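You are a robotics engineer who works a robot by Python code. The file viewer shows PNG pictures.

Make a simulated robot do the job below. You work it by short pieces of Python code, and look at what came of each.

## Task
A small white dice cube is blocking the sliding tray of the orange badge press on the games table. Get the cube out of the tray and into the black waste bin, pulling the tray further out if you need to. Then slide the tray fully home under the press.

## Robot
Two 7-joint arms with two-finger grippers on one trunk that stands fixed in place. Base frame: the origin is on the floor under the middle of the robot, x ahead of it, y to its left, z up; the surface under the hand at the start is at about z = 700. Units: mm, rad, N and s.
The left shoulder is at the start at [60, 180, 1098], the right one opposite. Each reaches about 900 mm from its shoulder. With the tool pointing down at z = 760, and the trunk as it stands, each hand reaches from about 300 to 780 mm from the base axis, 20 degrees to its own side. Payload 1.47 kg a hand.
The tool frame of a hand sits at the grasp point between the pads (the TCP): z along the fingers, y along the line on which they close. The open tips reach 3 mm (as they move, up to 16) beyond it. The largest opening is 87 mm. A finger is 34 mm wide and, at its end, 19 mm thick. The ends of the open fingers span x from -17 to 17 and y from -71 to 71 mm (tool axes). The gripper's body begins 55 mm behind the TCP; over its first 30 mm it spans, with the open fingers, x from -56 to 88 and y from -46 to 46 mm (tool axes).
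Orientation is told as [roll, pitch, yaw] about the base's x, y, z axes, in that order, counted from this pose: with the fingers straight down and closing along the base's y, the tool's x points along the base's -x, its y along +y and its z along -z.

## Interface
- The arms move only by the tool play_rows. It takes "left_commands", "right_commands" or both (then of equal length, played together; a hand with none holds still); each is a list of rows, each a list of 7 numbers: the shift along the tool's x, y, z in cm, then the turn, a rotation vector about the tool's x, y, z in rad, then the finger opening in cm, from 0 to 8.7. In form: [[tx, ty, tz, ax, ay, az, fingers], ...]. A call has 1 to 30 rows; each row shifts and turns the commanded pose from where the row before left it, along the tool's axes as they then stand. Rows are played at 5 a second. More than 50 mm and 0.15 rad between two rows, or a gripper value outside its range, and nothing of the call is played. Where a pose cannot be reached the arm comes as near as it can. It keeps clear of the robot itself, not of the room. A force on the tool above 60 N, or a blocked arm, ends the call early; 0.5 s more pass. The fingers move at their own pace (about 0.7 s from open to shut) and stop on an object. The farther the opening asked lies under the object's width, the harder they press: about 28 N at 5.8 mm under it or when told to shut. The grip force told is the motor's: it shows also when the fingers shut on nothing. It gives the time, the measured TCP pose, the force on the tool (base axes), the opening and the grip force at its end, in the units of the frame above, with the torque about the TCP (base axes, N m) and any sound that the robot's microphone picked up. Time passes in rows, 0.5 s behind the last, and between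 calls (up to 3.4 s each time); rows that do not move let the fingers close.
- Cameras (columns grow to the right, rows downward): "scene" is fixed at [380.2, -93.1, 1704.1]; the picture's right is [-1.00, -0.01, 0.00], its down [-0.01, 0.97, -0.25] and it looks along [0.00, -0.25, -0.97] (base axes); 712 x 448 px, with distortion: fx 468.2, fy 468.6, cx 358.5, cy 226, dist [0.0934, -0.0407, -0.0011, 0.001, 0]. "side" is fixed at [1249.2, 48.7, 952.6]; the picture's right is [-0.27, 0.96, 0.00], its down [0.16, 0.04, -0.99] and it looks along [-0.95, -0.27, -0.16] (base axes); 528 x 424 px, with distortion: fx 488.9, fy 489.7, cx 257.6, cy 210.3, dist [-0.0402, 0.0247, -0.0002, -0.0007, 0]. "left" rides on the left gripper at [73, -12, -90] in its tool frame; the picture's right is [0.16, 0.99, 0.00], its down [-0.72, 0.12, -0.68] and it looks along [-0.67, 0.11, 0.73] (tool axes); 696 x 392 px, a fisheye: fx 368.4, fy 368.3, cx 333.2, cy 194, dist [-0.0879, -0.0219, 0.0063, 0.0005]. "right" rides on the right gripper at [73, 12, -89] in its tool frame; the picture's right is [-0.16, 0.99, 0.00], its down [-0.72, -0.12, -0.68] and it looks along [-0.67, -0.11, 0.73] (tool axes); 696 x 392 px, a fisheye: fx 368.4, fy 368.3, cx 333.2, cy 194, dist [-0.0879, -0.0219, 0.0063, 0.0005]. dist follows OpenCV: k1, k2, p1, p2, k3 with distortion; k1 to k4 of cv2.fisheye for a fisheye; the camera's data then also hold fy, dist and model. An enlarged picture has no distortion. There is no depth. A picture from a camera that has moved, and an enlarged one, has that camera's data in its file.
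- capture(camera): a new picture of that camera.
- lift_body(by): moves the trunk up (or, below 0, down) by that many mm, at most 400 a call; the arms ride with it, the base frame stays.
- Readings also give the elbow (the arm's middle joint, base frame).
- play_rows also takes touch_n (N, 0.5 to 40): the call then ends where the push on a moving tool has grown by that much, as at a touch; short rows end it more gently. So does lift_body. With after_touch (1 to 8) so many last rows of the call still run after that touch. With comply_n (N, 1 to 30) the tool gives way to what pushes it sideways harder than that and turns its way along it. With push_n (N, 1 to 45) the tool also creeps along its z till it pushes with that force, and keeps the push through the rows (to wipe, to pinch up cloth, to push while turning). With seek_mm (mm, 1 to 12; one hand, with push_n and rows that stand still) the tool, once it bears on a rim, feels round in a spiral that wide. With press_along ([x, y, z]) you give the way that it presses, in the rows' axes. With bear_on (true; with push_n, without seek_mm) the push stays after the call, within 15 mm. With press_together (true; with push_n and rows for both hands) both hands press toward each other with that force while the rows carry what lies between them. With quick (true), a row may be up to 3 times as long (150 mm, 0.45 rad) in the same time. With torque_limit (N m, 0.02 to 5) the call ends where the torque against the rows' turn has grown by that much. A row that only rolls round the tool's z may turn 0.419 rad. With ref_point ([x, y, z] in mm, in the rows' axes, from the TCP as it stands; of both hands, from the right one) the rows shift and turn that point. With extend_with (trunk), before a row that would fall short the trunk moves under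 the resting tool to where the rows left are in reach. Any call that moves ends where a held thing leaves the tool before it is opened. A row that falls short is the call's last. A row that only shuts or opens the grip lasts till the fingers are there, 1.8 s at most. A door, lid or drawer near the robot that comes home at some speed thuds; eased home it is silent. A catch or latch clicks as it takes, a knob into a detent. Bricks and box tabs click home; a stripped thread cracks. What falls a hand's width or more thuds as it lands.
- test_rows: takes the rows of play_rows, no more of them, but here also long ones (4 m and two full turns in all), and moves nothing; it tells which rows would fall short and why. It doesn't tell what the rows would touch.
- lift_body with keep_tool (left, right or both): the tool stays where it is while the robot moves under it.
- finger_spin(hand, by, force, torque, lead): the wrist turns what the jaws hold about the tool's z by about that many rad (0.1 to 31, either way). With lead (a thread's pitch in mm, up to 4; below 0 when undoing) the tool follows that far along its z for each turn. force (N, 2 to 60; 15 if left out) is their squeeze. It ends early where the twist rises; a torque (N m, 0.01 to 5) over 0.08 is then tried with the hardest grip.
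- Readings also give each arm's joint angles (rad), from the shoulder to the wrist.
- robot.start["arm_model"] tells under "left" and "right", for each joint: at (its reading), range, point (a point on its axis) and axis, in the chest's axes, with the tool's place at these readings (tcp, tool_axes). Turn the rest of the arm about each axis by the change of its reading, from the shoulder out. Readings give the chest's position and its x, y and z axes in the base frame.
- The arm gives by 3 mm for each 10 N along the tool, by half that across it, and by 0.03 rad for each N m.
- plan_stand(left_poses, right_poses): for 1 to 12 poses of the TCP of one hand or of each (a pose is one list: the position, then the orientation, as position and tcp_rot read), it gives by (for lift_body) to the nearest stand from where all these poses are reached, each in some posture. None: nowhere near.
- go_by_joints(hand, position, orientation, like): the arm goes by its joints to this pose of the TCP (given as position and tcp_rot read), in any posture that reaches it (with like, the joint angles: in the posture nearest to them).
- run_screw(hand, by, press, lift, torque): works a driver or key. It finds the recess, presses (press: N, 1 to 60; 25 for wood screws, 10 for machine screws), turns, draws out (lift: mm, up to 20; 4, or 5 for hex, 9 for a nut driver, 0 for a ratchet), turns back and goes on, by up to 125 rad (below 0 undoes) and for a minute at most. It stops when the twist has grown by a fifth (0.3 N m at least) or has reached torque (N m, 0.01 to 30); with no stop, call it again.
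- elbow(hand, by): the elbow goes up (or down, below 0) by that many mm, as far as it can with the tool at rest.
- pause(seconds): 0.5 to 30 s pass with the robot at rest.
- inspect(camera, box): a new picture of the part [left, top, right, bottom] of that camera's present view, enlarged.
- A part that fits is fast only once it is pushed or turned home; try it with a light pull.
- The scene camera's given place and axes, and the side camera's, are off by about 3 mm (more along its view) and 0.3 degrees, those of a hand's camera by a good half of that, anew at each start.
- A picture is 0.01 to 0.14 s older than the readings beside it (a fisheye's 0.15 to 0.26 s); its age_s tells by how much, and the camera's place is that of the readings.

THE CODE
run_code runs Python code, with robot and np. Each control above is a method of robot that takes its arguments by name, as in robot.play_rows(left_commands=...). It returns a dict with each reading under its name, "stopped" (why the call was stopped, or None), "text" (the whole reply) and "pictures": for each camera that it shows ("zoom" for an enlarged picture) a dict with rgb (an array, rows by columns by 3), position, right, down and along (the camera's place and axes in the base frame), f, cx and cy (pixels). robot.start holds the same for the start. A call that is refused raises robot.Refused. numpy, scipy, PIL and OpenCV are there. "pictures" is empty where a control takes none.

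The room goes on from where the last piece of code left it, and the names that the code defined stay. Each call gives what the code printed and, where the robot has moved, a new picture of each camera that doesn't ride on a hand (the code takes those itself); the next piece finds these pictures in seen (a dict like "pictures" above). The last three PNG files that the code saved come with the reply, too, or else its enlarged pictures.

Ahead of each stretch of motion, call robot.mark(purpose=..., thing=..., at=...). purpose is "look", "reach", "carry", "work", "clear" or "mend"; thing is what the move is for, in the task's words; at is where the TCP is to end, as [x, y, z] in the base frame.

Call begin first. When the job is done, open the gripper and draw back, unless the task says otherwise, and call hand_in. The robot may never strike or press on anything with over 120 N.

Request:
begin()

```text
The code runs in /workdir/runs/start0.
clock: 0.0
left_position: [603.9, -60.9, 1004.1]
left_tcp_rot: [0.0, -0.001, -0.001]
left_wrist_force: [0.8, -0.6, -0.2]
left_ft_torque: [-0.01, 0.02, -0.01]
left_opening: 86.9
left_grasp_force: 0.0
left_joint angles: [-0.501, 0.934, -0.096, 1.3, -0.272, 1.077, 0.588]
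left_elbow: [339.1, 103.3, 1322.1]
right_position: [407.0, -495.3, 1044.4]
right_tcp_rot: [0.001, 0.0, -0.001]
right_wrist_force: [0.5, 0.1, -0.1]
right_ft_torque: [0.01, 0.0, -0.01]
right_opening: 87.0
right_grasp_force: 0.1
right_joint angles: [0.531, 0.195, -0.105, 1.824, -0.325, 0.937, -0.463]
right_elbow: [148.9, -353.9, 1406.9]
trunk travel left (down, up): [-98.0, 132.0]
chest position: [30.0, 0.2, 1098.3]
chest axes: [[1.0, 0.0, 0.0], [0.0, 1.0, 0.0], [0.0, 0.0, 1.0]]
at 0 s; pictures: scene, side
```

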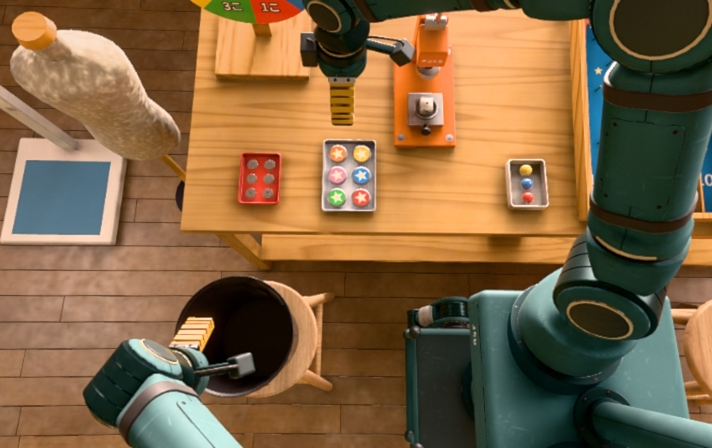

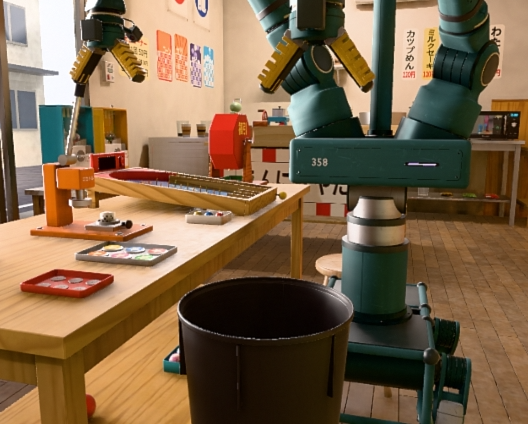

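```python
import numpy as np, cv2
from PIL import Image
print(robot.start.keys())
print(robot.start['text'])
def save(p,name,scale=1):
    im=Image.fromarray(np.asarray(p['rgb']).astype(np.uint8))
    if scale!=1: im=im.resize((int(im.width*scale),int(im.height*scale)),Image.LANCZOS)
    im.save(name)
a=robot.inspect(camera='scene',box=[375,40,485,160])
print({k:v for k,v in a['pictures']['zoom'].items() if k!='rgb'},a['pictures']['zoom']['rgb'].shape)
zs=a['pictures']['zoom'];save(zs,'zs.png')
b=robot.inspect(camera='side',box=[20,150,170,260])
zd=b['pictures']['zoom'];save(zd,'zd.png')
print({k:v for k,v in zd.items() if k!='rgb'},zd['rgb'].shape)
c=robot.capture(camera='right')
cr=c['pictures']['right'];save(cr,'cr.png',2)
print({k:v for k,v in cr.items() if k!='rgb'})
print(robot.start['arm_model'])
```

```text
dict_keys(['stopped', 'text', 'clock', 'left_position', 'left_tcp_rot', 'left_wrist_force', 'left_ft_torque', 'left_opening', 'left_grasp_force', 'left_joint angles', 'left_elbow', 'right_position', 'right_tcp_rot', 'right_wrist_force', 'right_ft_torque', 'right_opening', 'right_grasp_force', 'right_joint angles', 'right_elbow', 'trunk travel left (down, up)', 'chest position', 'chest axes', 'pictures', 'arm_model'])
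clock: 0.0
left_position: [603.9, -60.9, 1004.1]
left_tcp_rot: [0.0, -0.001, -0.001]
left_wrist_force: [0.8, -0.6, -0.2]
left_ft_torque: [-0.01, 0.02, -0.01]
left_opening: 86.9
left_grasp_force: 0.0
left_joint angles: [-0.501, 0.934, -0.096, 1.3, -0.272, 1.077, 0.588]
left_elbow: [339.1, 103.3, 1322.1]
right_position: [407.0, -495.3, 1044.4]
right_tcp_rot: [0.001, 0.0, -0.001]
right_wrist_force: [0.5, 0.1, -0.1]
right_ft_torque: [0.01, 0.0, -0.01]
right_opening: 87.0
right_grasp_force: 0.1
right_joint angles: [0.531, 0.195, -0.105, 1.824, -0.325, 0.937, -0.463]
right_elbow: [148.9, -353.9, 1406.9]
trunk travel left (down, up): [-98.0, 132.0]
chest position: [30.0, 0.2, 1098.3]
chest axes: [[1.0, 0.0, 0.0], [0.0, 1.0, 0.0], [0.0, 0.0, 1.0]]
{'position': array([ 380.2,  -93.1, 1704.1]), 'right': array([-1.    , -0.0072,  0.    ]), 'down': array([-0.007 ,  0.9686, -0.2485]), 'along': array([ 0.0018, -0.2485, -0.9686]), 'f': 1784.3, 'cx': 86.3, 'cy': 697.6, 'age_s': 0.065} (449, 712, 3)
{'position': array([1249.2,   48.7,  952.6]), 'right': array([-0.2718,  0.9624,  0.    ]), 'down': array([ 0.1565,  0.0442, -0.9867]), 'along': array([-0.9495, -0.2682, -0.1626]), 'f': 1702.1, 'cx': 833.2, 'cy': 230.8, 'age_s': 0.059} (425, 528, 3)
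{'position': array([ 333.8, -483.7, 1134.7]), 'right': array([1.585e-01, 9.873e-01, 2.000e-04]), 'down': array([ 0.7244, -0.1165,  0.6795]), 'along': array([ 0.6709, -0.1075, -0.7337]), 'f': 368.4, 'cx': 333.2, 'cy': 194.0, 'fy': 368.3, 'dist': array([-0.0879, -0.0219,  0.0063,  0.0005]), 'model': 'fisheye', 'age_s': 0.208}
{'left': {'at': [-0.50126, 0.93445, -0.09582, 1.29957, -0.27175, 1.07757, 0.58783], 'range': [[-2.25147, 2.25147], [-1.46608, 2.05949], [-2.56563, 2.56563], [0.03491, 2.56563], [-2.86234, 2.86234], [-2.00713, 2.00713], [-3.00197, 3.00197]], 'point': [[30.0, 122.9, -155.6], [30.0, 179.7, 0.0], [107.0, 162.3, 75.4], [307.9, 104.3, 225.8], [406.6, 50.7, 206.7], [574.1, -60.9, 98.5], [574.1, -60.9, 28.5]], 'axis': [[0.0, 0.3429, 0.9394], [0.4806, 0.8238, -0.3007], [-0.7054, 0.1593, -0.6907], [0.4285, 0.8721, -0.2364], [-0.733, 0.4885, 0.4734], [0.5546, 0.8321, 0.0], [-0.0001, 0.0, 1.0]], 'slides': [False, False, False, False, False, False, False], 'tcp': [574.1, -60.9, -93.9], 'tool_axes': [[-1.0, 0.0001, -0.0001], [0.0001, 1.0, 0.0], [0.0001, 0.0, -1.0]]}, 'right': {'at': [0.53145, 0.19548, -0.10472, 1.82457, -0.32428, 0.93637, -0.46321], 'range': [[-2.25147, 2.25147], [-1.46608, 2.05949], [-2.56563, 2.56563], [0.03491, 2.56563], [-2.86234, 2.86234], [-2.00713, 2.00713], [-3.00197, 3.00197]], 'point': [[30.0, -122.9, -155.6], [30.0, -179.7, 0.0], [48.3, -226.5, 97.0], [120.5, -353.9, 308.8], [211.5, -412.7, 273.8], [376.2, -494.9, 138.4], [376.2, -494.9, 68.4]], 'axis': [[0.0, 0.3429, -0.9394], [0.5068, 0.8098, 0.2956], [0.1674, -0.4288, 0.8878], [0.5924, 0.7635, 0.2571], [0.7208, -0.3597, -0.5926], [0.4469, 0.8946, 0.0005], [0.0004, 0.0003, -1.0]], 'slides': [False, False, False, False, False, False, False], 'tcp': [376.3, -494.8, -54.0], 'tool_axes': [[-1.0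, 0.0002, -0.0004], [0.0002, 1.0, 0.0003], [0.0004, 0.0003, -1.0]]}}
at 0 s; pictures: zs.png, zd.png, cr.png
```

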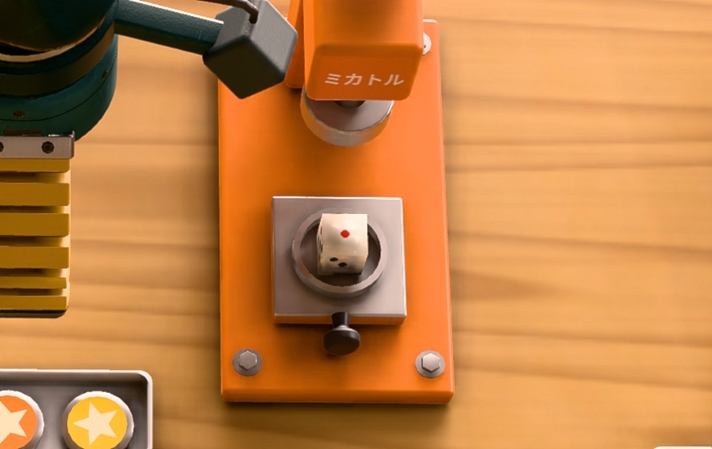

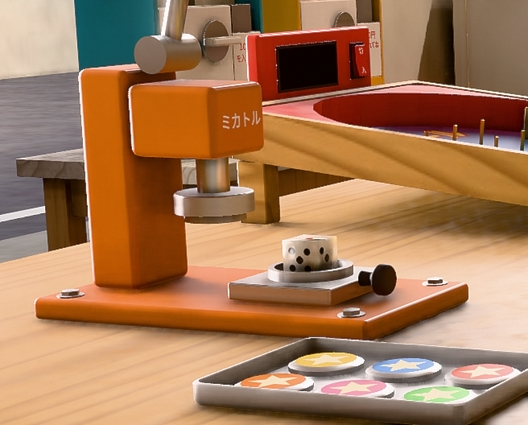

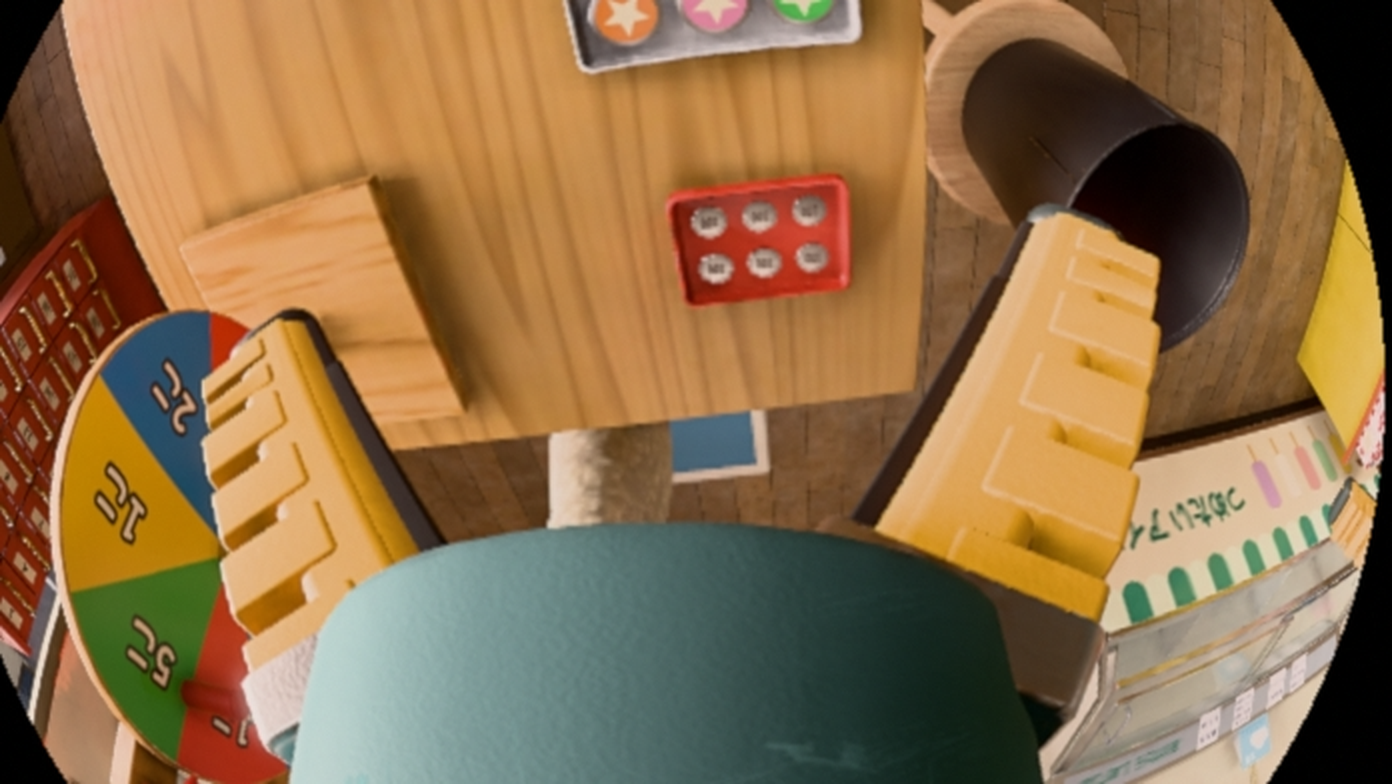

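```python
def zoom(cam,box,name,scale=2):
    r=robot.inspect(camera=cam,box=box)
    p=r['pictures']['zoom']; save(p,name,scale)
    print(name,{k:(np.round(v,4) if k!='model' else v) for k,v in p.items() if k!='rgb'},p['rgb'].shape)
    return p
zs2=zoom('scene',[390,85,470,135],'zs2.png')
zd2=zoom('side',[70,190,150,254],'zd2.png')
zd3=zoom('side',[0,50,230,260],'zd3.png')
```

```text
zs2.png {'position': array([ 380.2,  -93.1, 1704.1]), 'right': array([-1.    , -0.0072,  0.    ]), 'down': array([-0.007 ,  0.9686, -0.2485]), 'along': array([ 0.0018, -0.2485, -0.9686]), 'f': np.float64(4205.8), 'cx': np.float64(-280.0), 'cy': np.float64(1255.6), 'age_s': np.float64(0.065)} (449, 712, 3)
zd2.png {'position': array([1249.2,   48.7,  952.6]), 'right': array([-0.2718,  0.9624,  0.    ]), 'down': array([ 0.1565,  0.0442, -0.9867]), 'along': array([-0.9495, -0.2682, -0.1626]), 'f': np.float64(3196.9), 'cx': np.float64(1232.7), 'cy': np.float64(135.4), 'age_s': np.float64(0.059)} (425, 528, 3)
zd3.png {'position': array([1249.2,   48.7,  952.6]), 'right': array([-0.2718,  0.9624,  0.    ]), 'down': array([ 0.1565,  0.0442, -0.9867]), 'along': array([-0.9495, -0.2682, -0.1626]), 'f': np.float64(980.5), 'cx': np.float64(552.7), 'cy': np.float64(324.4), 'age_s': np.float64(0.059)} (425, 528, 3)
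at 0 s; pictures: zs2.png, zd2.png, zd3.png
```

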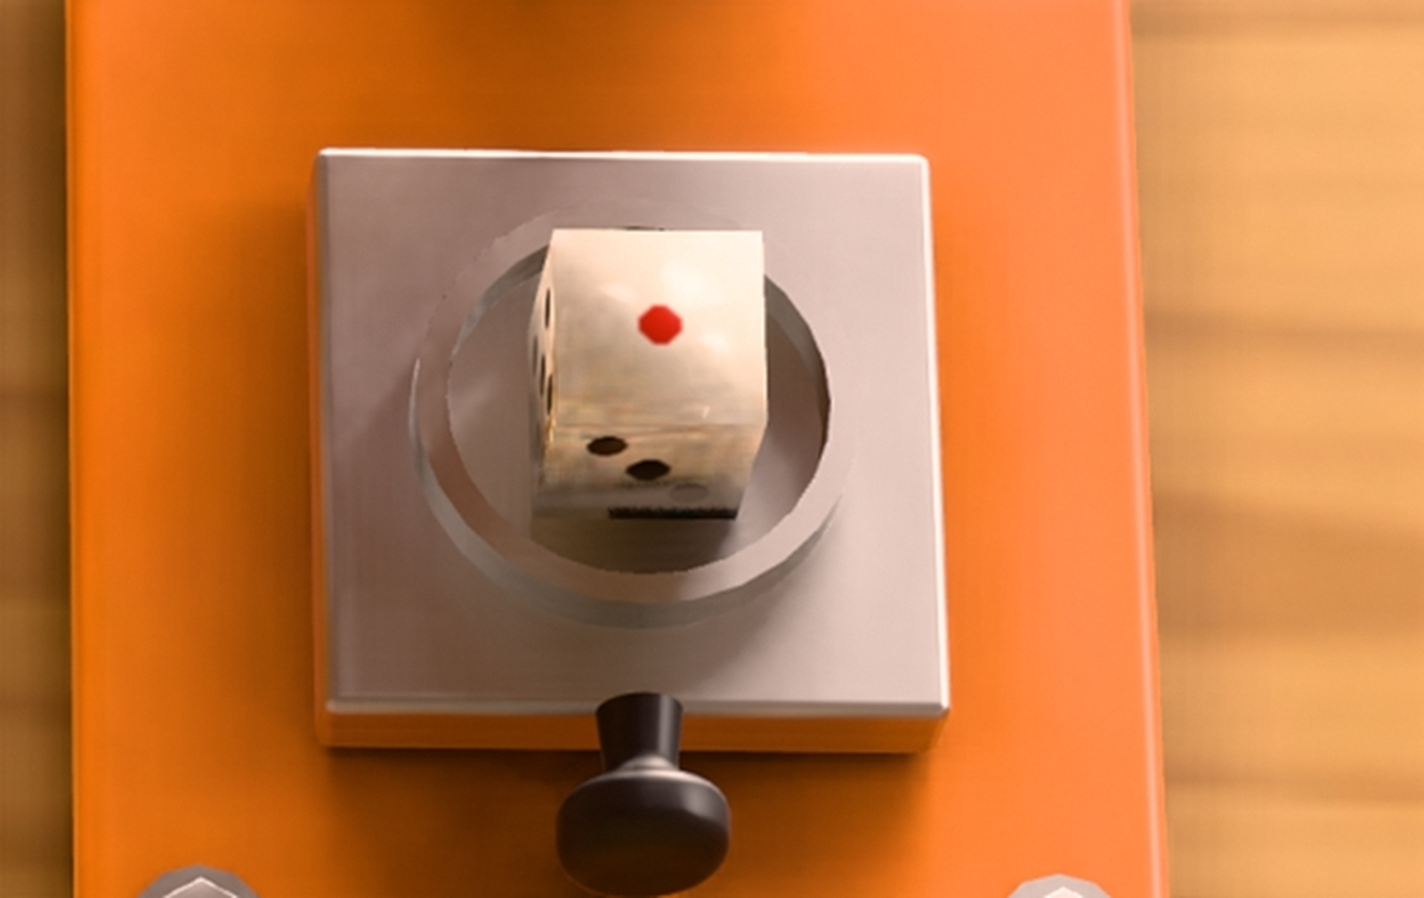

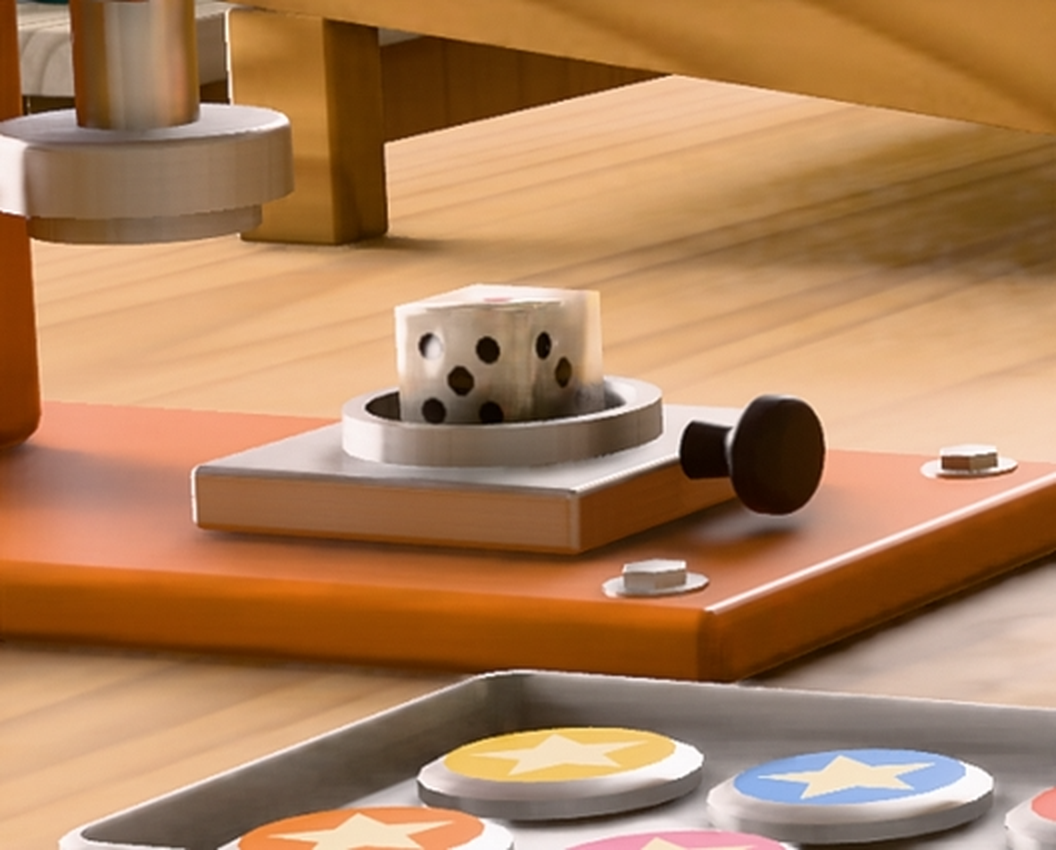

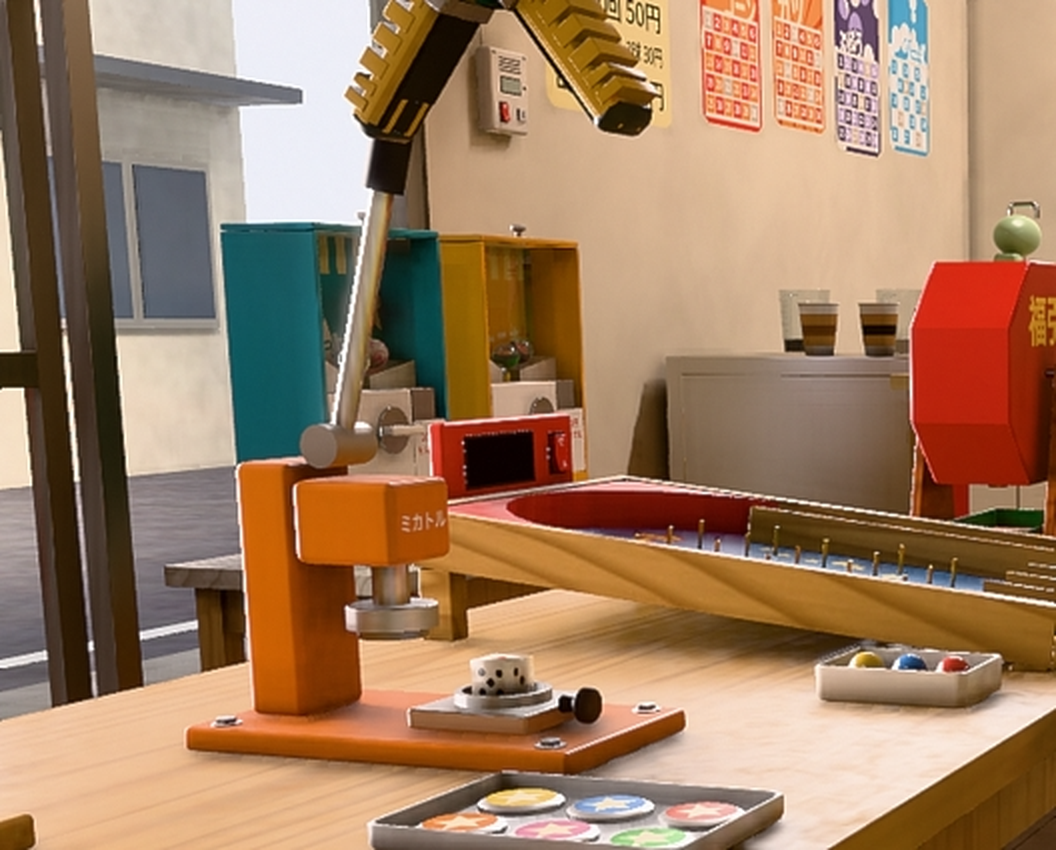

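```python
def ray(p,u,v,s=1):
    u=(u+0.5)/s-0.5; v=(v+0.5)/s-0.5
    K=np.array([[p['f'],0,p['cx']],[0,p.get('fy',p['f']),p['cy']],[0,0,1.]])
    pt=np.array([[[u,v]]],float)
    if p.get('model')=='fisheye':
        x,y=cv2.fisheye.undistortPoints(pt,K,np.array(p['dist'],float))[0,0]
    elif 'dist' in p:
        x,y=cv2.undistortPoints(pt,K,np.array(p['dist'],float))[0,0]
    else:
        x,y=(u-p['cx'])/p['f'],(v-p['cy'])/p['f']
    d=np.array(p['along'])+x*np.array(p['right'])+y*np.array(p['down'])
    return np.array(p['position'],float),d/np.linalg.norm(d)
def tri(*rs):
    A=np.zeros((3,3));b=np.zeros(3)
    for o,d in rs:
        M=np.eye(3)-np.outer(d,d);A+=M;b+=M@o
    X=np.linalg.solve(A,b)
    return np.round(X,1),[round(float(np.linalg.norm(np.cross(X-o,d))),1) for o,d in rs]
def onz(r,z):
    o,d=r; return np.round(o+d*(z-o[2])/d[2],1)
def onax(r,i,val):
    o,d=r; return np.round(o+d*(val-o[i])/d[i],1)
def proj(p,X,s=1):
    X=np.atleast_2d(np.array(X,float))-np.array(p['position'])
    C=np.stack([X@np.array(p['right']),X@np.array(p['down']),X@np.array(p['along'])],1)
    K=np.array([[p['f'],0,p['cx']],[0,p.get('fy',p['f']),p['cy']],[0,0,1.]])
    if p.get('model')=='fisheye':
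        uv=cv2.fisheye.projectPoints(C[None],np.zeros(3),np.zeros(3),K,np.array(p['dist'],float))[0][0]
    else:
        uv=cv2.projectPoints(C,np.zeros(3),np.zeros(3),K,np.array(p.get('dist',np.zeros(5)),float))[0][:,0]
    return (uv+0.5)*s-0.5
pairs={'cube top +x-y':((553,229),(395,306)),'cube top +x+y':((555,424),(531,309)),'cube top -x+y':((767,424),(600,291)),'cube top -x-y':((763,232),(472,285)),
'tray +x-y':((318,150),(192,467)),'tray +x+y':((326,712),(577,492)),'knob':((644,830),(780,455))}
for k,(a,b) in pairs.items(): print(k,tri(ray(zs2,*a,2),ray(zd2,*b,2)))
pairs={'bolt +x+y':((247,359),(351,309)),'bolt -x+y':((431,361),(434,278)),'base +x+y':((222,391),(362,321)),'base -x+y':((453,393),(467,283)),
'head top +x+y':((315,44),(213,88)),'head top -x+y':((422,45),(260,83)),'head bot +x+y':((307,98),(213,158))}
for k,(a,b) in pairs.items(): print(k,tri(ray(zs,*a),ray(zd,*b)))
zs3=zoom('scene',[370,0,500,82],'zs3.png')
zs4=zoom('scene',[150,260,370,410],'zs4.png')
cl=robot.capture(camera='left')['pictures']['left'];save(cl,'cl.png',2)
```

```text
cube top +x-y (array([ 244.4, -629.9,  757. ]), [1.6, 1.6])
cube top +x+y (array([ 244.8, -602. ,  758. ]), [2.1, 2.1])
cube top -x+y (array([ 218.6, -603.4,  756.7]), [1.5, 1.5])
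cube top -x-y (array([ 218.3, -630.3,  756.5]), [1.2, 1.2])
tray +x-y (array([ 270.6, -656. ,  730.6]), [1.6, 1.6])
tray +x+y (array([ 271.1, -577. ,  730.3]), [1.6, 1.6])
knob (array([ 231.2, -560.5,  730.5]), [2.1, 2.1])
bolt +x+y (array([ 286.7, -552.7,  721.8]), [1.9, 1.9])
bolt -x+y (array([ 177.1, -552.4,  721.9]), [1.7, 1.7])
base +x+y (array([ 302. , -534.7,  717.8]), [1.0, 1.0])
base -x+y (array([ 163.7, -533.9,  716.8]), [2.0, 2.0])
head top +x+y (array([ 259.9, -668.6,  862.6]), [3.7, 3.7])
head top -x+y (array([ 202.6, -670.2,  861.3]), [2.8, 2.8])
head bot +x+y (array([ 259.4, -669.7,  814.1]), [1.4, 1.4])
zs3.png {'position': array([ 380.2,  -93.1, 1704.1]), 'right': array([-1.    , -0.0072,  0.    ]), 'down': array([-0.007 ,  0.9686, -0.2485]), 'along': array([ 0.0018, -0.2485, -0.9686]), 'f': np.float64(2607.7), 'cx': np.float64(-62.6), 'cy': np.float64(1234.4), 'age_s': np.float64(0.065)} (449, 712, 3)
zs4.png {'position': array([ 380.2,  -93.1, 1704.1]), 'right': array([-1.    , -0.0072,  0.    ]), 'down': array([-0.007 ,  0.9686, -0.2485]), 'along': array([ 0.0018, -0.2485, -0.9686]), 'f': np.float64(1419.4), 'cx': np.float64(649.7), 'cy': np.float64(-101.8), 'age_s': np.float64(0.065)} (449, 712, 3)
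at 0 s; pictures: zs3.png, zs4.png, cl.png
```

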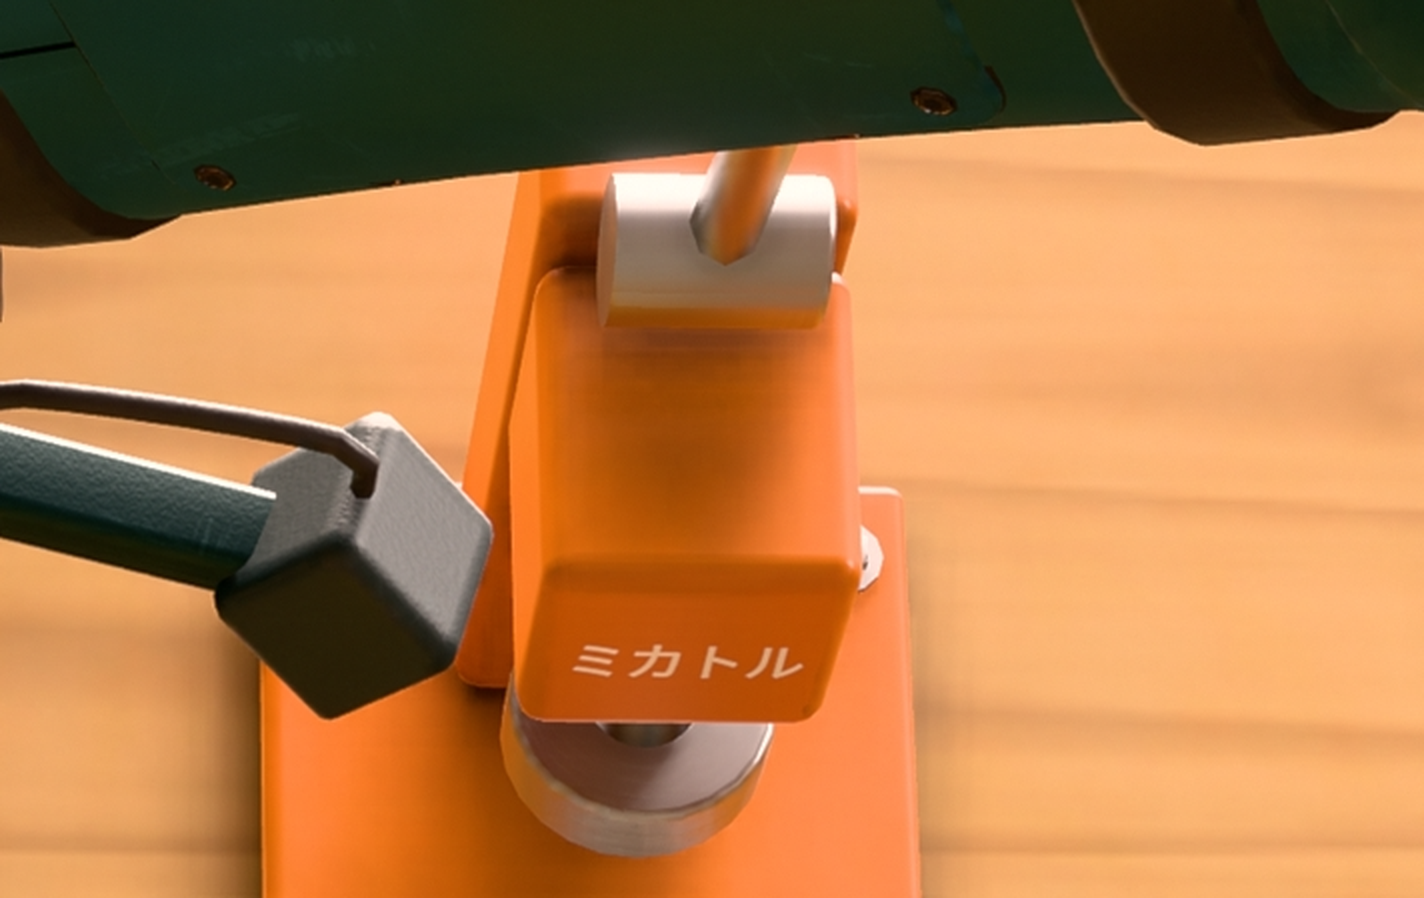

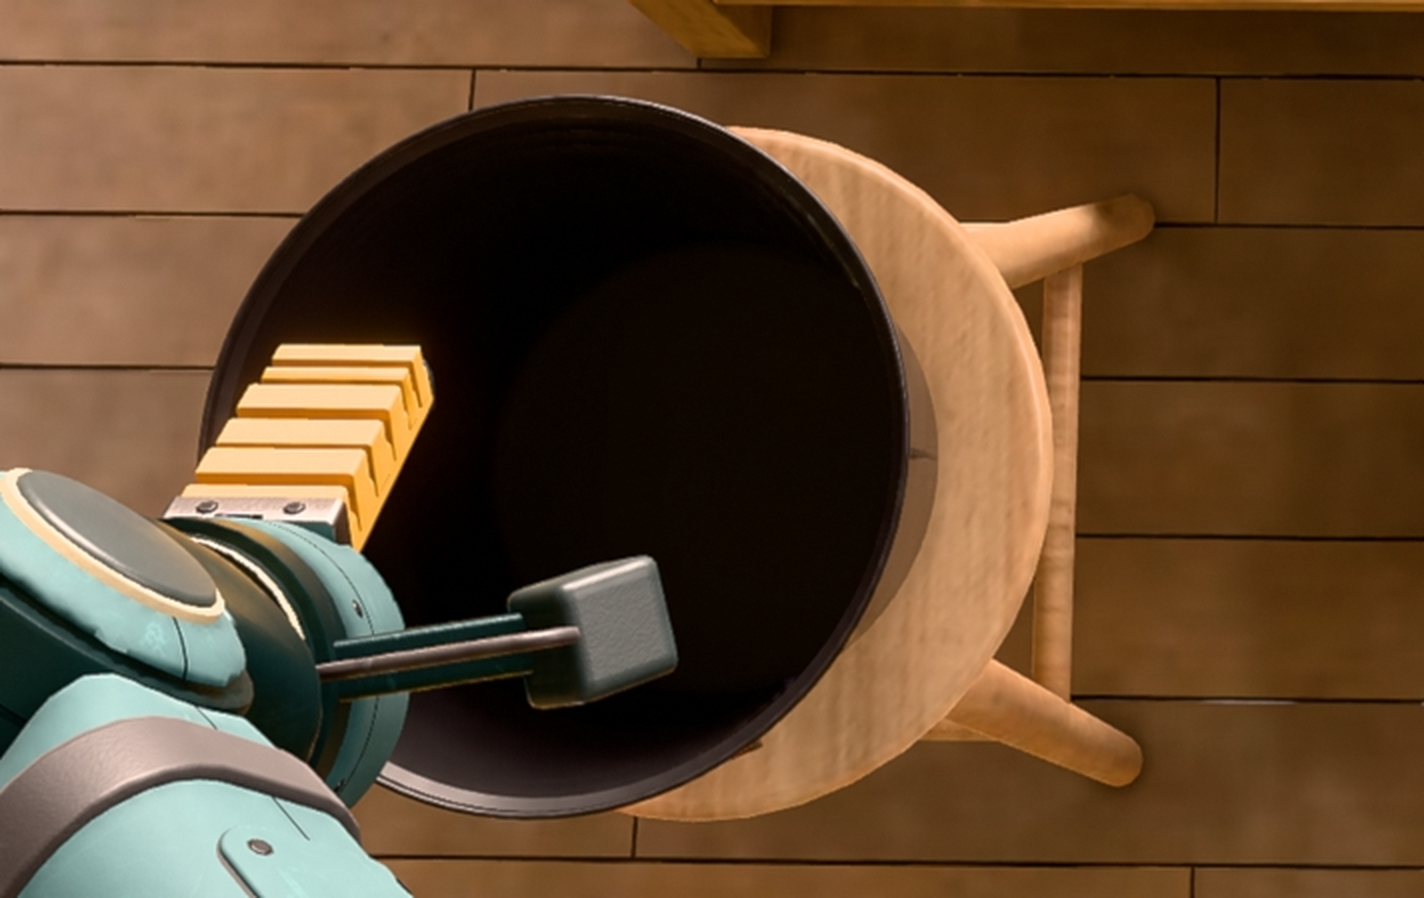

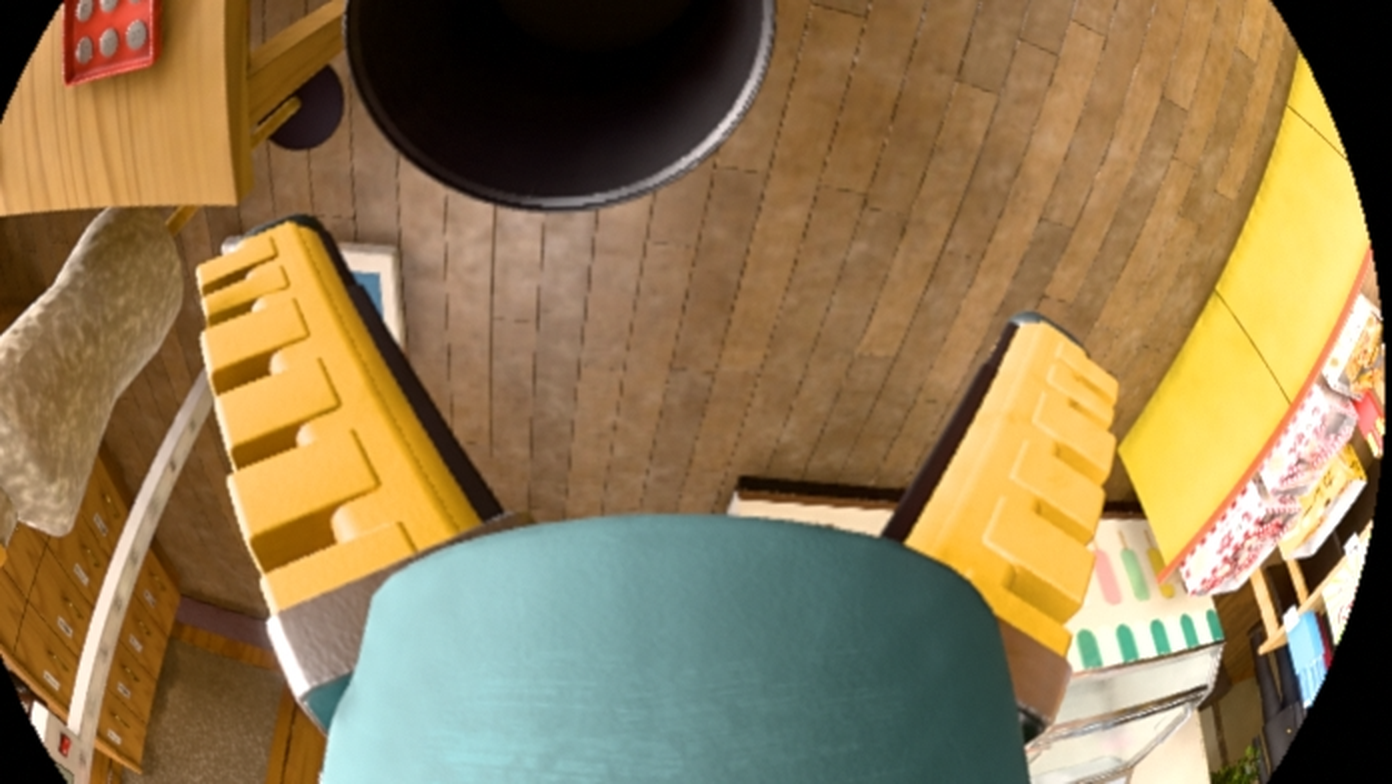

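```python
zd4=zoom('side',[230,0,400,130],'zd4.png')
zd5=zoom('side',[160,255,370,424],'zd5.png')
zd6=zoom('side',[40,0,180,112],'zd6.png')
```

```text
zd4.png {'position': array([1249.2,   48.7,  952.6]), 'right': array([-0.2718,  0.9624,  0.    ]), 'down': array([ 0.1565,  0.0442, -0.9867]), 'along': array([-0.9495, -0.2682, -0.1626]), 'f': np.float64(1504.6), 'cx': np.float64(85.1), 'cy': np.float64(661.9), 'age_s': np.float64(0.059)} (425, 528, 3)
zd5.png {'position': array([1249.2,   48.7,  952.6]), 'right': array([-0.2718,  0.9624,  0.    ]), 'down': array([ 0.1565,  0.0442, -0.9867]), 'along': array([-0.9495, -0.2682, -0.1626]), 'f': np.float64(1217.5), 'cx': np.float64(244.9), 'cy': np.float64(-111.3), 'age_s': np.float64(0.059)} (425, 528, 3)
zd6.png {'position': array([1249.2,   48.7,  952.6]), 'right': array([-0.2718,  0.9624,  0.    ]), 'down': array([ 0.1565,  0.0442, -0.9867]), 'along': array([-0.9495, -0.2682, -0.1626]), 'f': np.float64(1816.8), 'cx': np.float64(816.9), 'cy': np.float64(789.5), 'age_s': np.float64(0.059)} (425, 528, 3)
at 0 s; pictures: zd4.png, zd5.png, zd6.png
```

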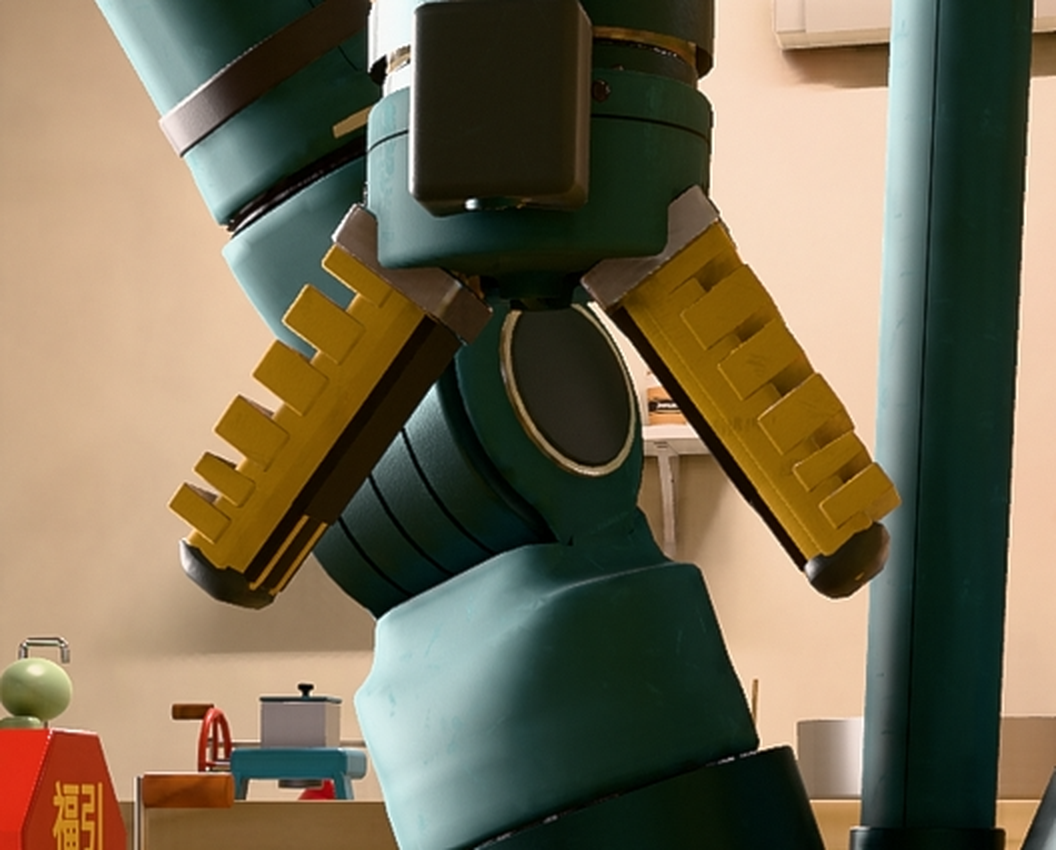

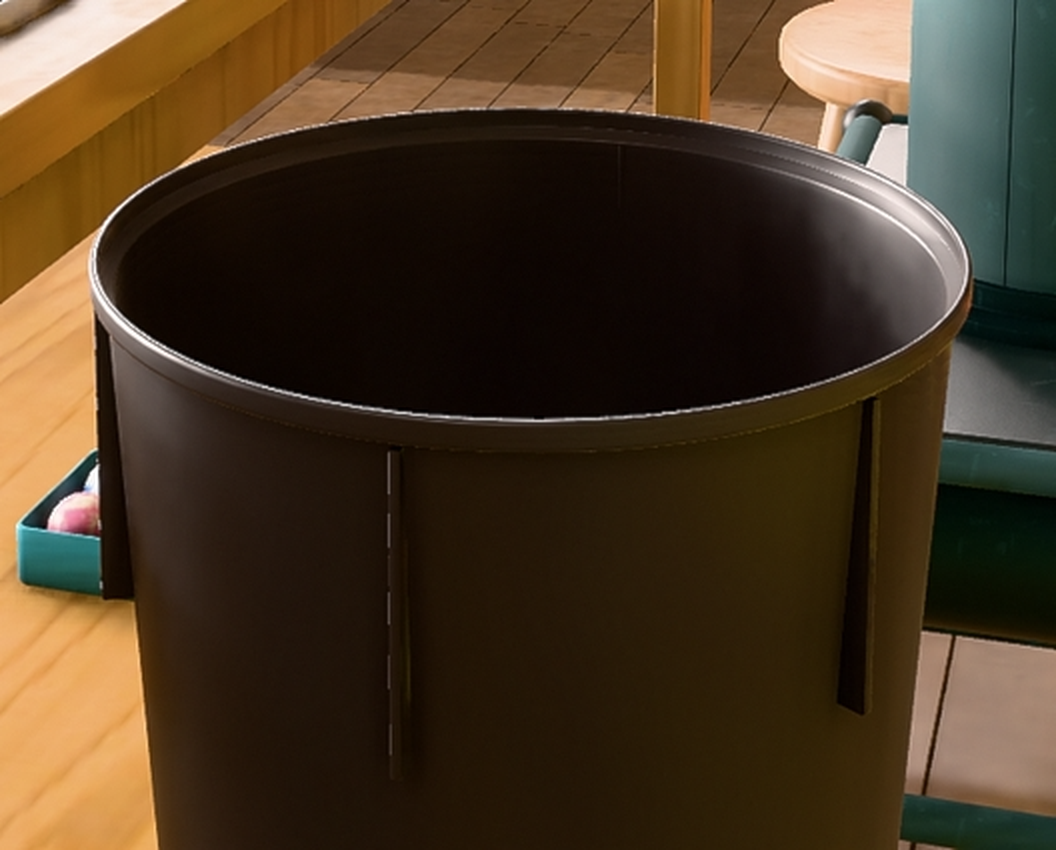

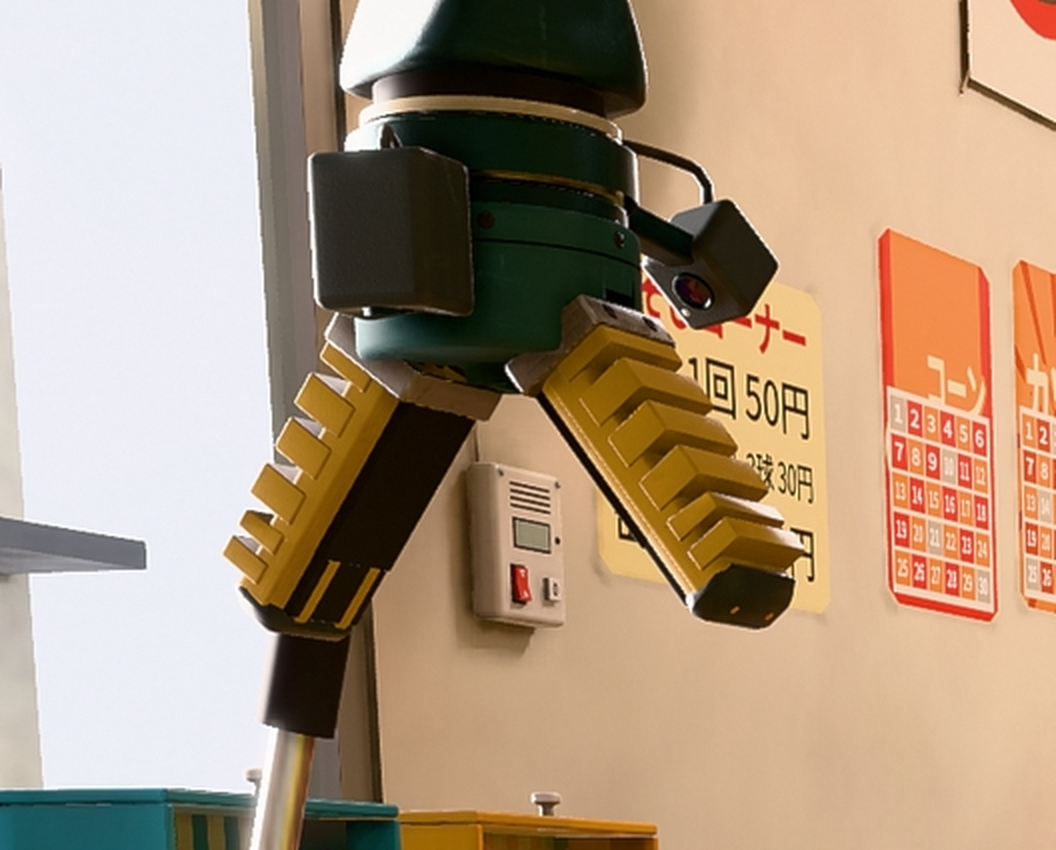

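```python
from scipy.optimize import least_squares
from scipy.spatial.transform import Rotation as Rot, Slerp
rs=[ray(zs4,u,v,2) for u,v in [(580,95),(400,140),(260,275),(203,420),(740,135),(860,260),(910,430),(860,630),(740,755),(560,818),(400,793)]]
rs+=[ray(zd5,u,v,2) for u,v in [(90,268),(200,160),(530,108),(800,145),(972,275),(850,378),(540,422),(250,385)]]
def res(q):
    return [np.hypot(*(onz(r,q[2])[:2]-q[:2]))-q[3] for r in rs]
def onz_(r,z):
    o,d=r; return o+d*(z-o[2])/d[2]
s=least_squares(lambda q:[np.hypot(*(onz_(r,q[2])[:2]-q[:2]))-q[3] for r in rs],[630,-110,740,115]);print('bin',s.x,np.round(s.fun,1))
BIN=s.x
# finger geometry, left hand: near face x=603.9+17
T=np.array([603.9,-60.9,1004.1])
for n,(u,v) in dict(Rin_top=(607,315),Rin_bot=(802,568),Rtip=(835,598),Rout=(880,525),Lin_top=(440,320),Lin_bot=(250,578),Ltip=(225,600),Lout=(168,508),Lout_top=(322,262)).items():
    print(n,onax(ray(zd4,u,v,2),0,620.9)-T)
print('box',[onax(ray(zd4,u,v,2),0,603.9+56)-T for u,v in [(412,198),(570,195),(415,5)]])
print('lever',[onax(ray(zd3,u,v,2),0,231) for u,v in [(340,445),(385,190),(392,140)]])
print('die',[onax(ray(zd2,u,v,2),0,231) for u,v in [(135,120),(292,120),(292,190),(140,225),(262,215)]])
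print('ring',[onax(ray(zd2,u,v,2),0,231) for u,v in [(343,408),(662,395),(343,445),(662,432)]])
print('knob',[onax(ray(zd2,u,v,2),0,231) for u,v in [(780,394),(780,515),(795,455),(700,450)]])
print('knob top view',[onz(ray(zs2,u,v,2),731) for u,v in [(556,830),(732,830),(644,897)]])
print('ring top view',[onz(ray(zs2,u,v,2),737) for u,v in [(447,400),(831,400),(415,400),(640,573),(640,603)]])
print('die top view',[onz(ray(zs3,u,v,2),790) for u,v in [(513,700),(773,700),(640,815)]])
print('column',[onax(ray(zd,u,v),0,231+30) for u,v in [(137,288),(95,283)]])
sc=robot.start['pictures']['scene']
print('wheel base',[onz(ray(sc,u,v),720) for u,v in [(216,76),(310,77)]])
```

```text
bin [ 632.09129693 -116.15782826  719.3519972   119.6222242 ] [ 0.8  1.5  0.8  1.   1.2 -0.8  0.2  0.8 -0.6 -1.4 -1.1 -2.2 -1.7  0.9
 -0.6  1.3  1.6 -0.5 -1.3]
Rin_top [17.  23.  50.1]
Rin_bot [17.  63.1 -0.2]
Rtip [17.  69.8 -6.2]
Rout [17.  78.   7.7]
Lin_top [ 17.  -10.9  50.6]
Lin_bot [ 17.  -50.6   0.3]
Ltip [ 17.  -56.   -4.1]
Lout [ 17.  -68.5  15.1]
Lout_top [ 17.  -35.6  63.1]
box [array([56. , -9.2, 66.8]), array([56. , 21. , 65.7]), array([ 56. ,  -9.1, 101.5])]
lever [array([ 231. , -719.6,  881.8]), array([ 231. , -677.8, 1031.3]), array([ 231. , -671.1, 1059.6])]
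die [array([ 231. , -690.5,  786.6]), array([ 231. , -656.8,  787.9]), array([ 231. , -657.7,  774.8]), array([ 231. , -690.8,  766.8]), array([ 231. , -664.4,  769.8])]
ring [array([ 231. , -649.4,  734.1]), array([ 231. , -582.1,  739.9]), array([ 231. , -649.8,  727. ]), array([ 231. , -582.5,  733. ])]
knob [array([ 231. , -557.8,  741.3]), array([ 231. , -558.9,  718.8]), array([ 231. , -555.3,  730.1]), array([ 231. , -574.8,  730. ])]
knob top view [array([ 243.2, -562.3,  731. ]), array([ 221. , -562.5,  731. ]), array([ 232.3, -553.2,  731. ])]
ring top view [array([ 256.3, -618.7,  737. ]), array([ 207.6, -619.1,  737. ]), array([ 260.4, -618.7,  737. ]), array([ 232.5, -594.8,  737. ]), array([ 232.6, -590.7,  737. ])]
die top view [array([ 258.1, -690.6,  790. ]), array([ 206.6, -690.9,  790. ]), array([ 233.7, -665.1,  790. ])]
column [array([ 261. , -734.6,  720.4]), array([ 261. , -769.1,  722.1])]
wheel base [array([ 715.8, -702.3,  720. ]), array([ 498.1, -703.7,  720. ])]
at 0 s; pictures: none, as the robot has not moved
```

```python
R0=np.diag([-1.,1,-1])
def Rof(rpy): return Rot.from_euler('xyz',rpy).as_matrix()@R0
def rpy_of(R): return Rot.from_matrix(R@R0).as_euler('xyz')
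def Ryt(yaw,tilt): return Rof([0,-np.radians(tilt),np.radians(yaw)])
print(Ryt(-90,15).round(3))
def pose(r,h='right'): return np.array(r[h+'_position'],float),Rof(r[h+'_tcp_rot'])
def rows_from(p,R,poses):
    out=[]
    for q,S,g in poses:
        q=np.array(q,float)
        out.append([*(R.T@(q-p)/10),*Rot.from_matrix(R.T@S).as_rotvec(),g/10]); p,R=q,S
    return [[float(x) for x in r] for r in out]
last=robot.start
p0,Rs=pose(last)
Rg=Ryt(-90,15); G=np.array([231.5,-618,761.])
PRE=G-Rg[:,2]*70
seq=[((p0+PRE)/2,Ryt(-45,7),70),(PRE,Rg,50),(G,Rg,50),(PRE,Rg,26),([420,-380,850],Ryt(-45,10),26),([630,-125,800],Ryt(0,5),26),([635,-120,680],Ryt(0,0),26),
([630,-125,800],Ryt(0,5),26),([420,-380,850],Ryt(-45,20),0),([232,-525,750],Ryt(-90,35),0),([232,-630,745],Ryt(-90,35),0)]
print(robot.test_rows(right_commands=rows_from(p0,Rs,seq))['text'])
# check side camera on right hand
T=p0
for n,(u,v) in dict(Rin_top=(537,398),Rin_bot=(688,600),Lin_top=(400,402),Lin_bot=(282,612),box1=(318,308),box2=(410,310)).items():
    print(n,onax(ray(zd6,u,v,2),0,T[0]+(56 if 'box' in n else 17))-T)
```

```text
[[-0.     1.     0.   ]
 [ 0.966  0.    -0.259]
 [-0.259  0.    -0.966]]
right hand would fall short: row 6, 7, 8, 9 (row 6: the arm would meet the other arm; short by 64.0 mm and 0.14 rad; another posture of the arm reaches the last pose; with extend_with the robot looks for a place from which the rows are in reach)
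Rin_top [17.  28.9 50.4]
Rin_bot [17.  68.4  0.8]
Lin_top [17.  -9.9 51. ]
Lin_bot [ 17.  -47.7   1. ]
box1 [56.  -4.8 66.8]
box2 [56.  20.3 65.1]
at 0 s; pictures: scene, side
```

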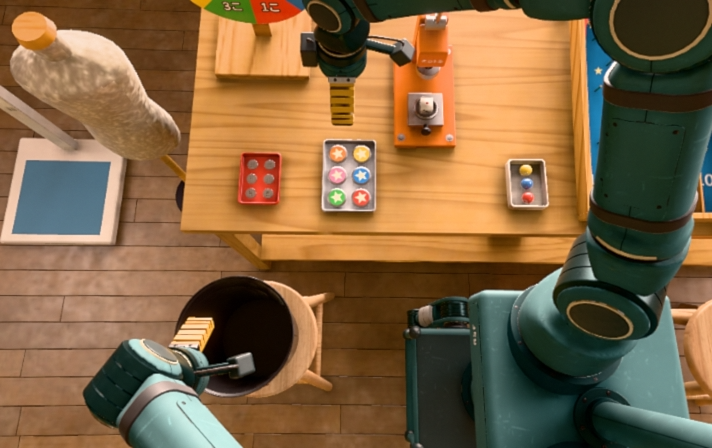

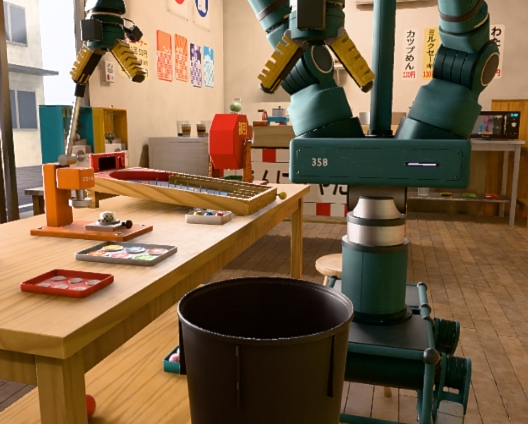

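```python
def ease(n,a=0.25,b=0.25):
    t=(np.arange(n)+0.5)/n
    v=np.minimum(1,np.minimum(t/a if a else 1,(1-t)/b if b else 1))*np.ones(n)
    s=np.cumsum(v); return s/s[-1]
def bez(P,t):
    P=[np.array(x,float) for x in P]
    while len(P)>1: P=[(1-t)*a+t*b for a,b in zip(P,P[1:])]
    return P[0]
def slerp(A,B,t): return A@Rot.from_rotvec(Rot.from_matrix(A.T@B).as_rotvec()*t).as_matrix()
def chk(rows):
    r=np.array(rows); print(len(rows),'max step',np.linalg.norm(r[:,:3],axis=1).max().round(2),np.linalg.norm(r[:,3:6],axis=1).max().round(3))
G=np.array([231.5,-620,761.]); PRE=G-Rg[:,2]*70
ctrl=[p0,[300,-520,985],PRE-Rg[:,2]*70,PRE]
path=[(bez(ctrl,s),slerp(Rs,Rg,s),87+(50-87)*min(1,s*1.3)) for s in ease(16)]
rows=rows_from(p0,Rs,path);chk(rows)
t=robot.test_rows(right_commands=rows);print(t['text'])
if 'short' not in t['text']:
    robot.mark(purpose='reach',thing='white dice cube',at=G.tolist())
    last=robot.play_rows(right_commands=rows);print(last['text'])
    cmd=(PRE,Rg)
    h1=robot.capture(camera='right')['pictures']['right'];save(h1,'h1.png',2)
```

```text
16 max step 2.98 0.132
every row is in reach
clock: 3.7
left_position: [603.8, -61.0, 1004.2]
left_tcp_rot: [0.0, -0.001, -0.001]
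left_wrist_force: [-0.7, 0.2, -0.7]
left_ft_torque: [-0.01, -0.02, -0.03]
left_opening: 86.9
left_grasp_force: 0.2
left_joint angles: [-0.501, 0.934, -0.096, 1.3, -0.272, 1.077, 0.588]
left_elbow: [339.1, 103.3, 1322.1]
right_position: [230.5, -602.8, 828.0]
right_tcp_rot: [0.004, -0.261, -1.576]
right_wrist_force: [-0.4, -0.4, -0.1]
right_ft_torque: [-0.01, -0.08, -0.03]
right_opening: 50.8
right_grasp_force: 4.4
right_joint angles: [0.71, 0.527, -0.531, 2.086, -0.068, 0.03, 0.536]
right_elbow: [209.7, -424.9, 1326.8]
right joints allow a turn about the tool's z of: [3.84, -4.887]
trunk travel left (down, up): [-98.0, 132.0]
chest position: [29.8, 0.1, 1098.3]
chest axes: [[1.0, 0.0, 0.0002], [0.0, 1.0, 0.0001], [-0.0002, -0.0001, 1.0]]
at 4 s; pictures: scene, side, h1.png
```

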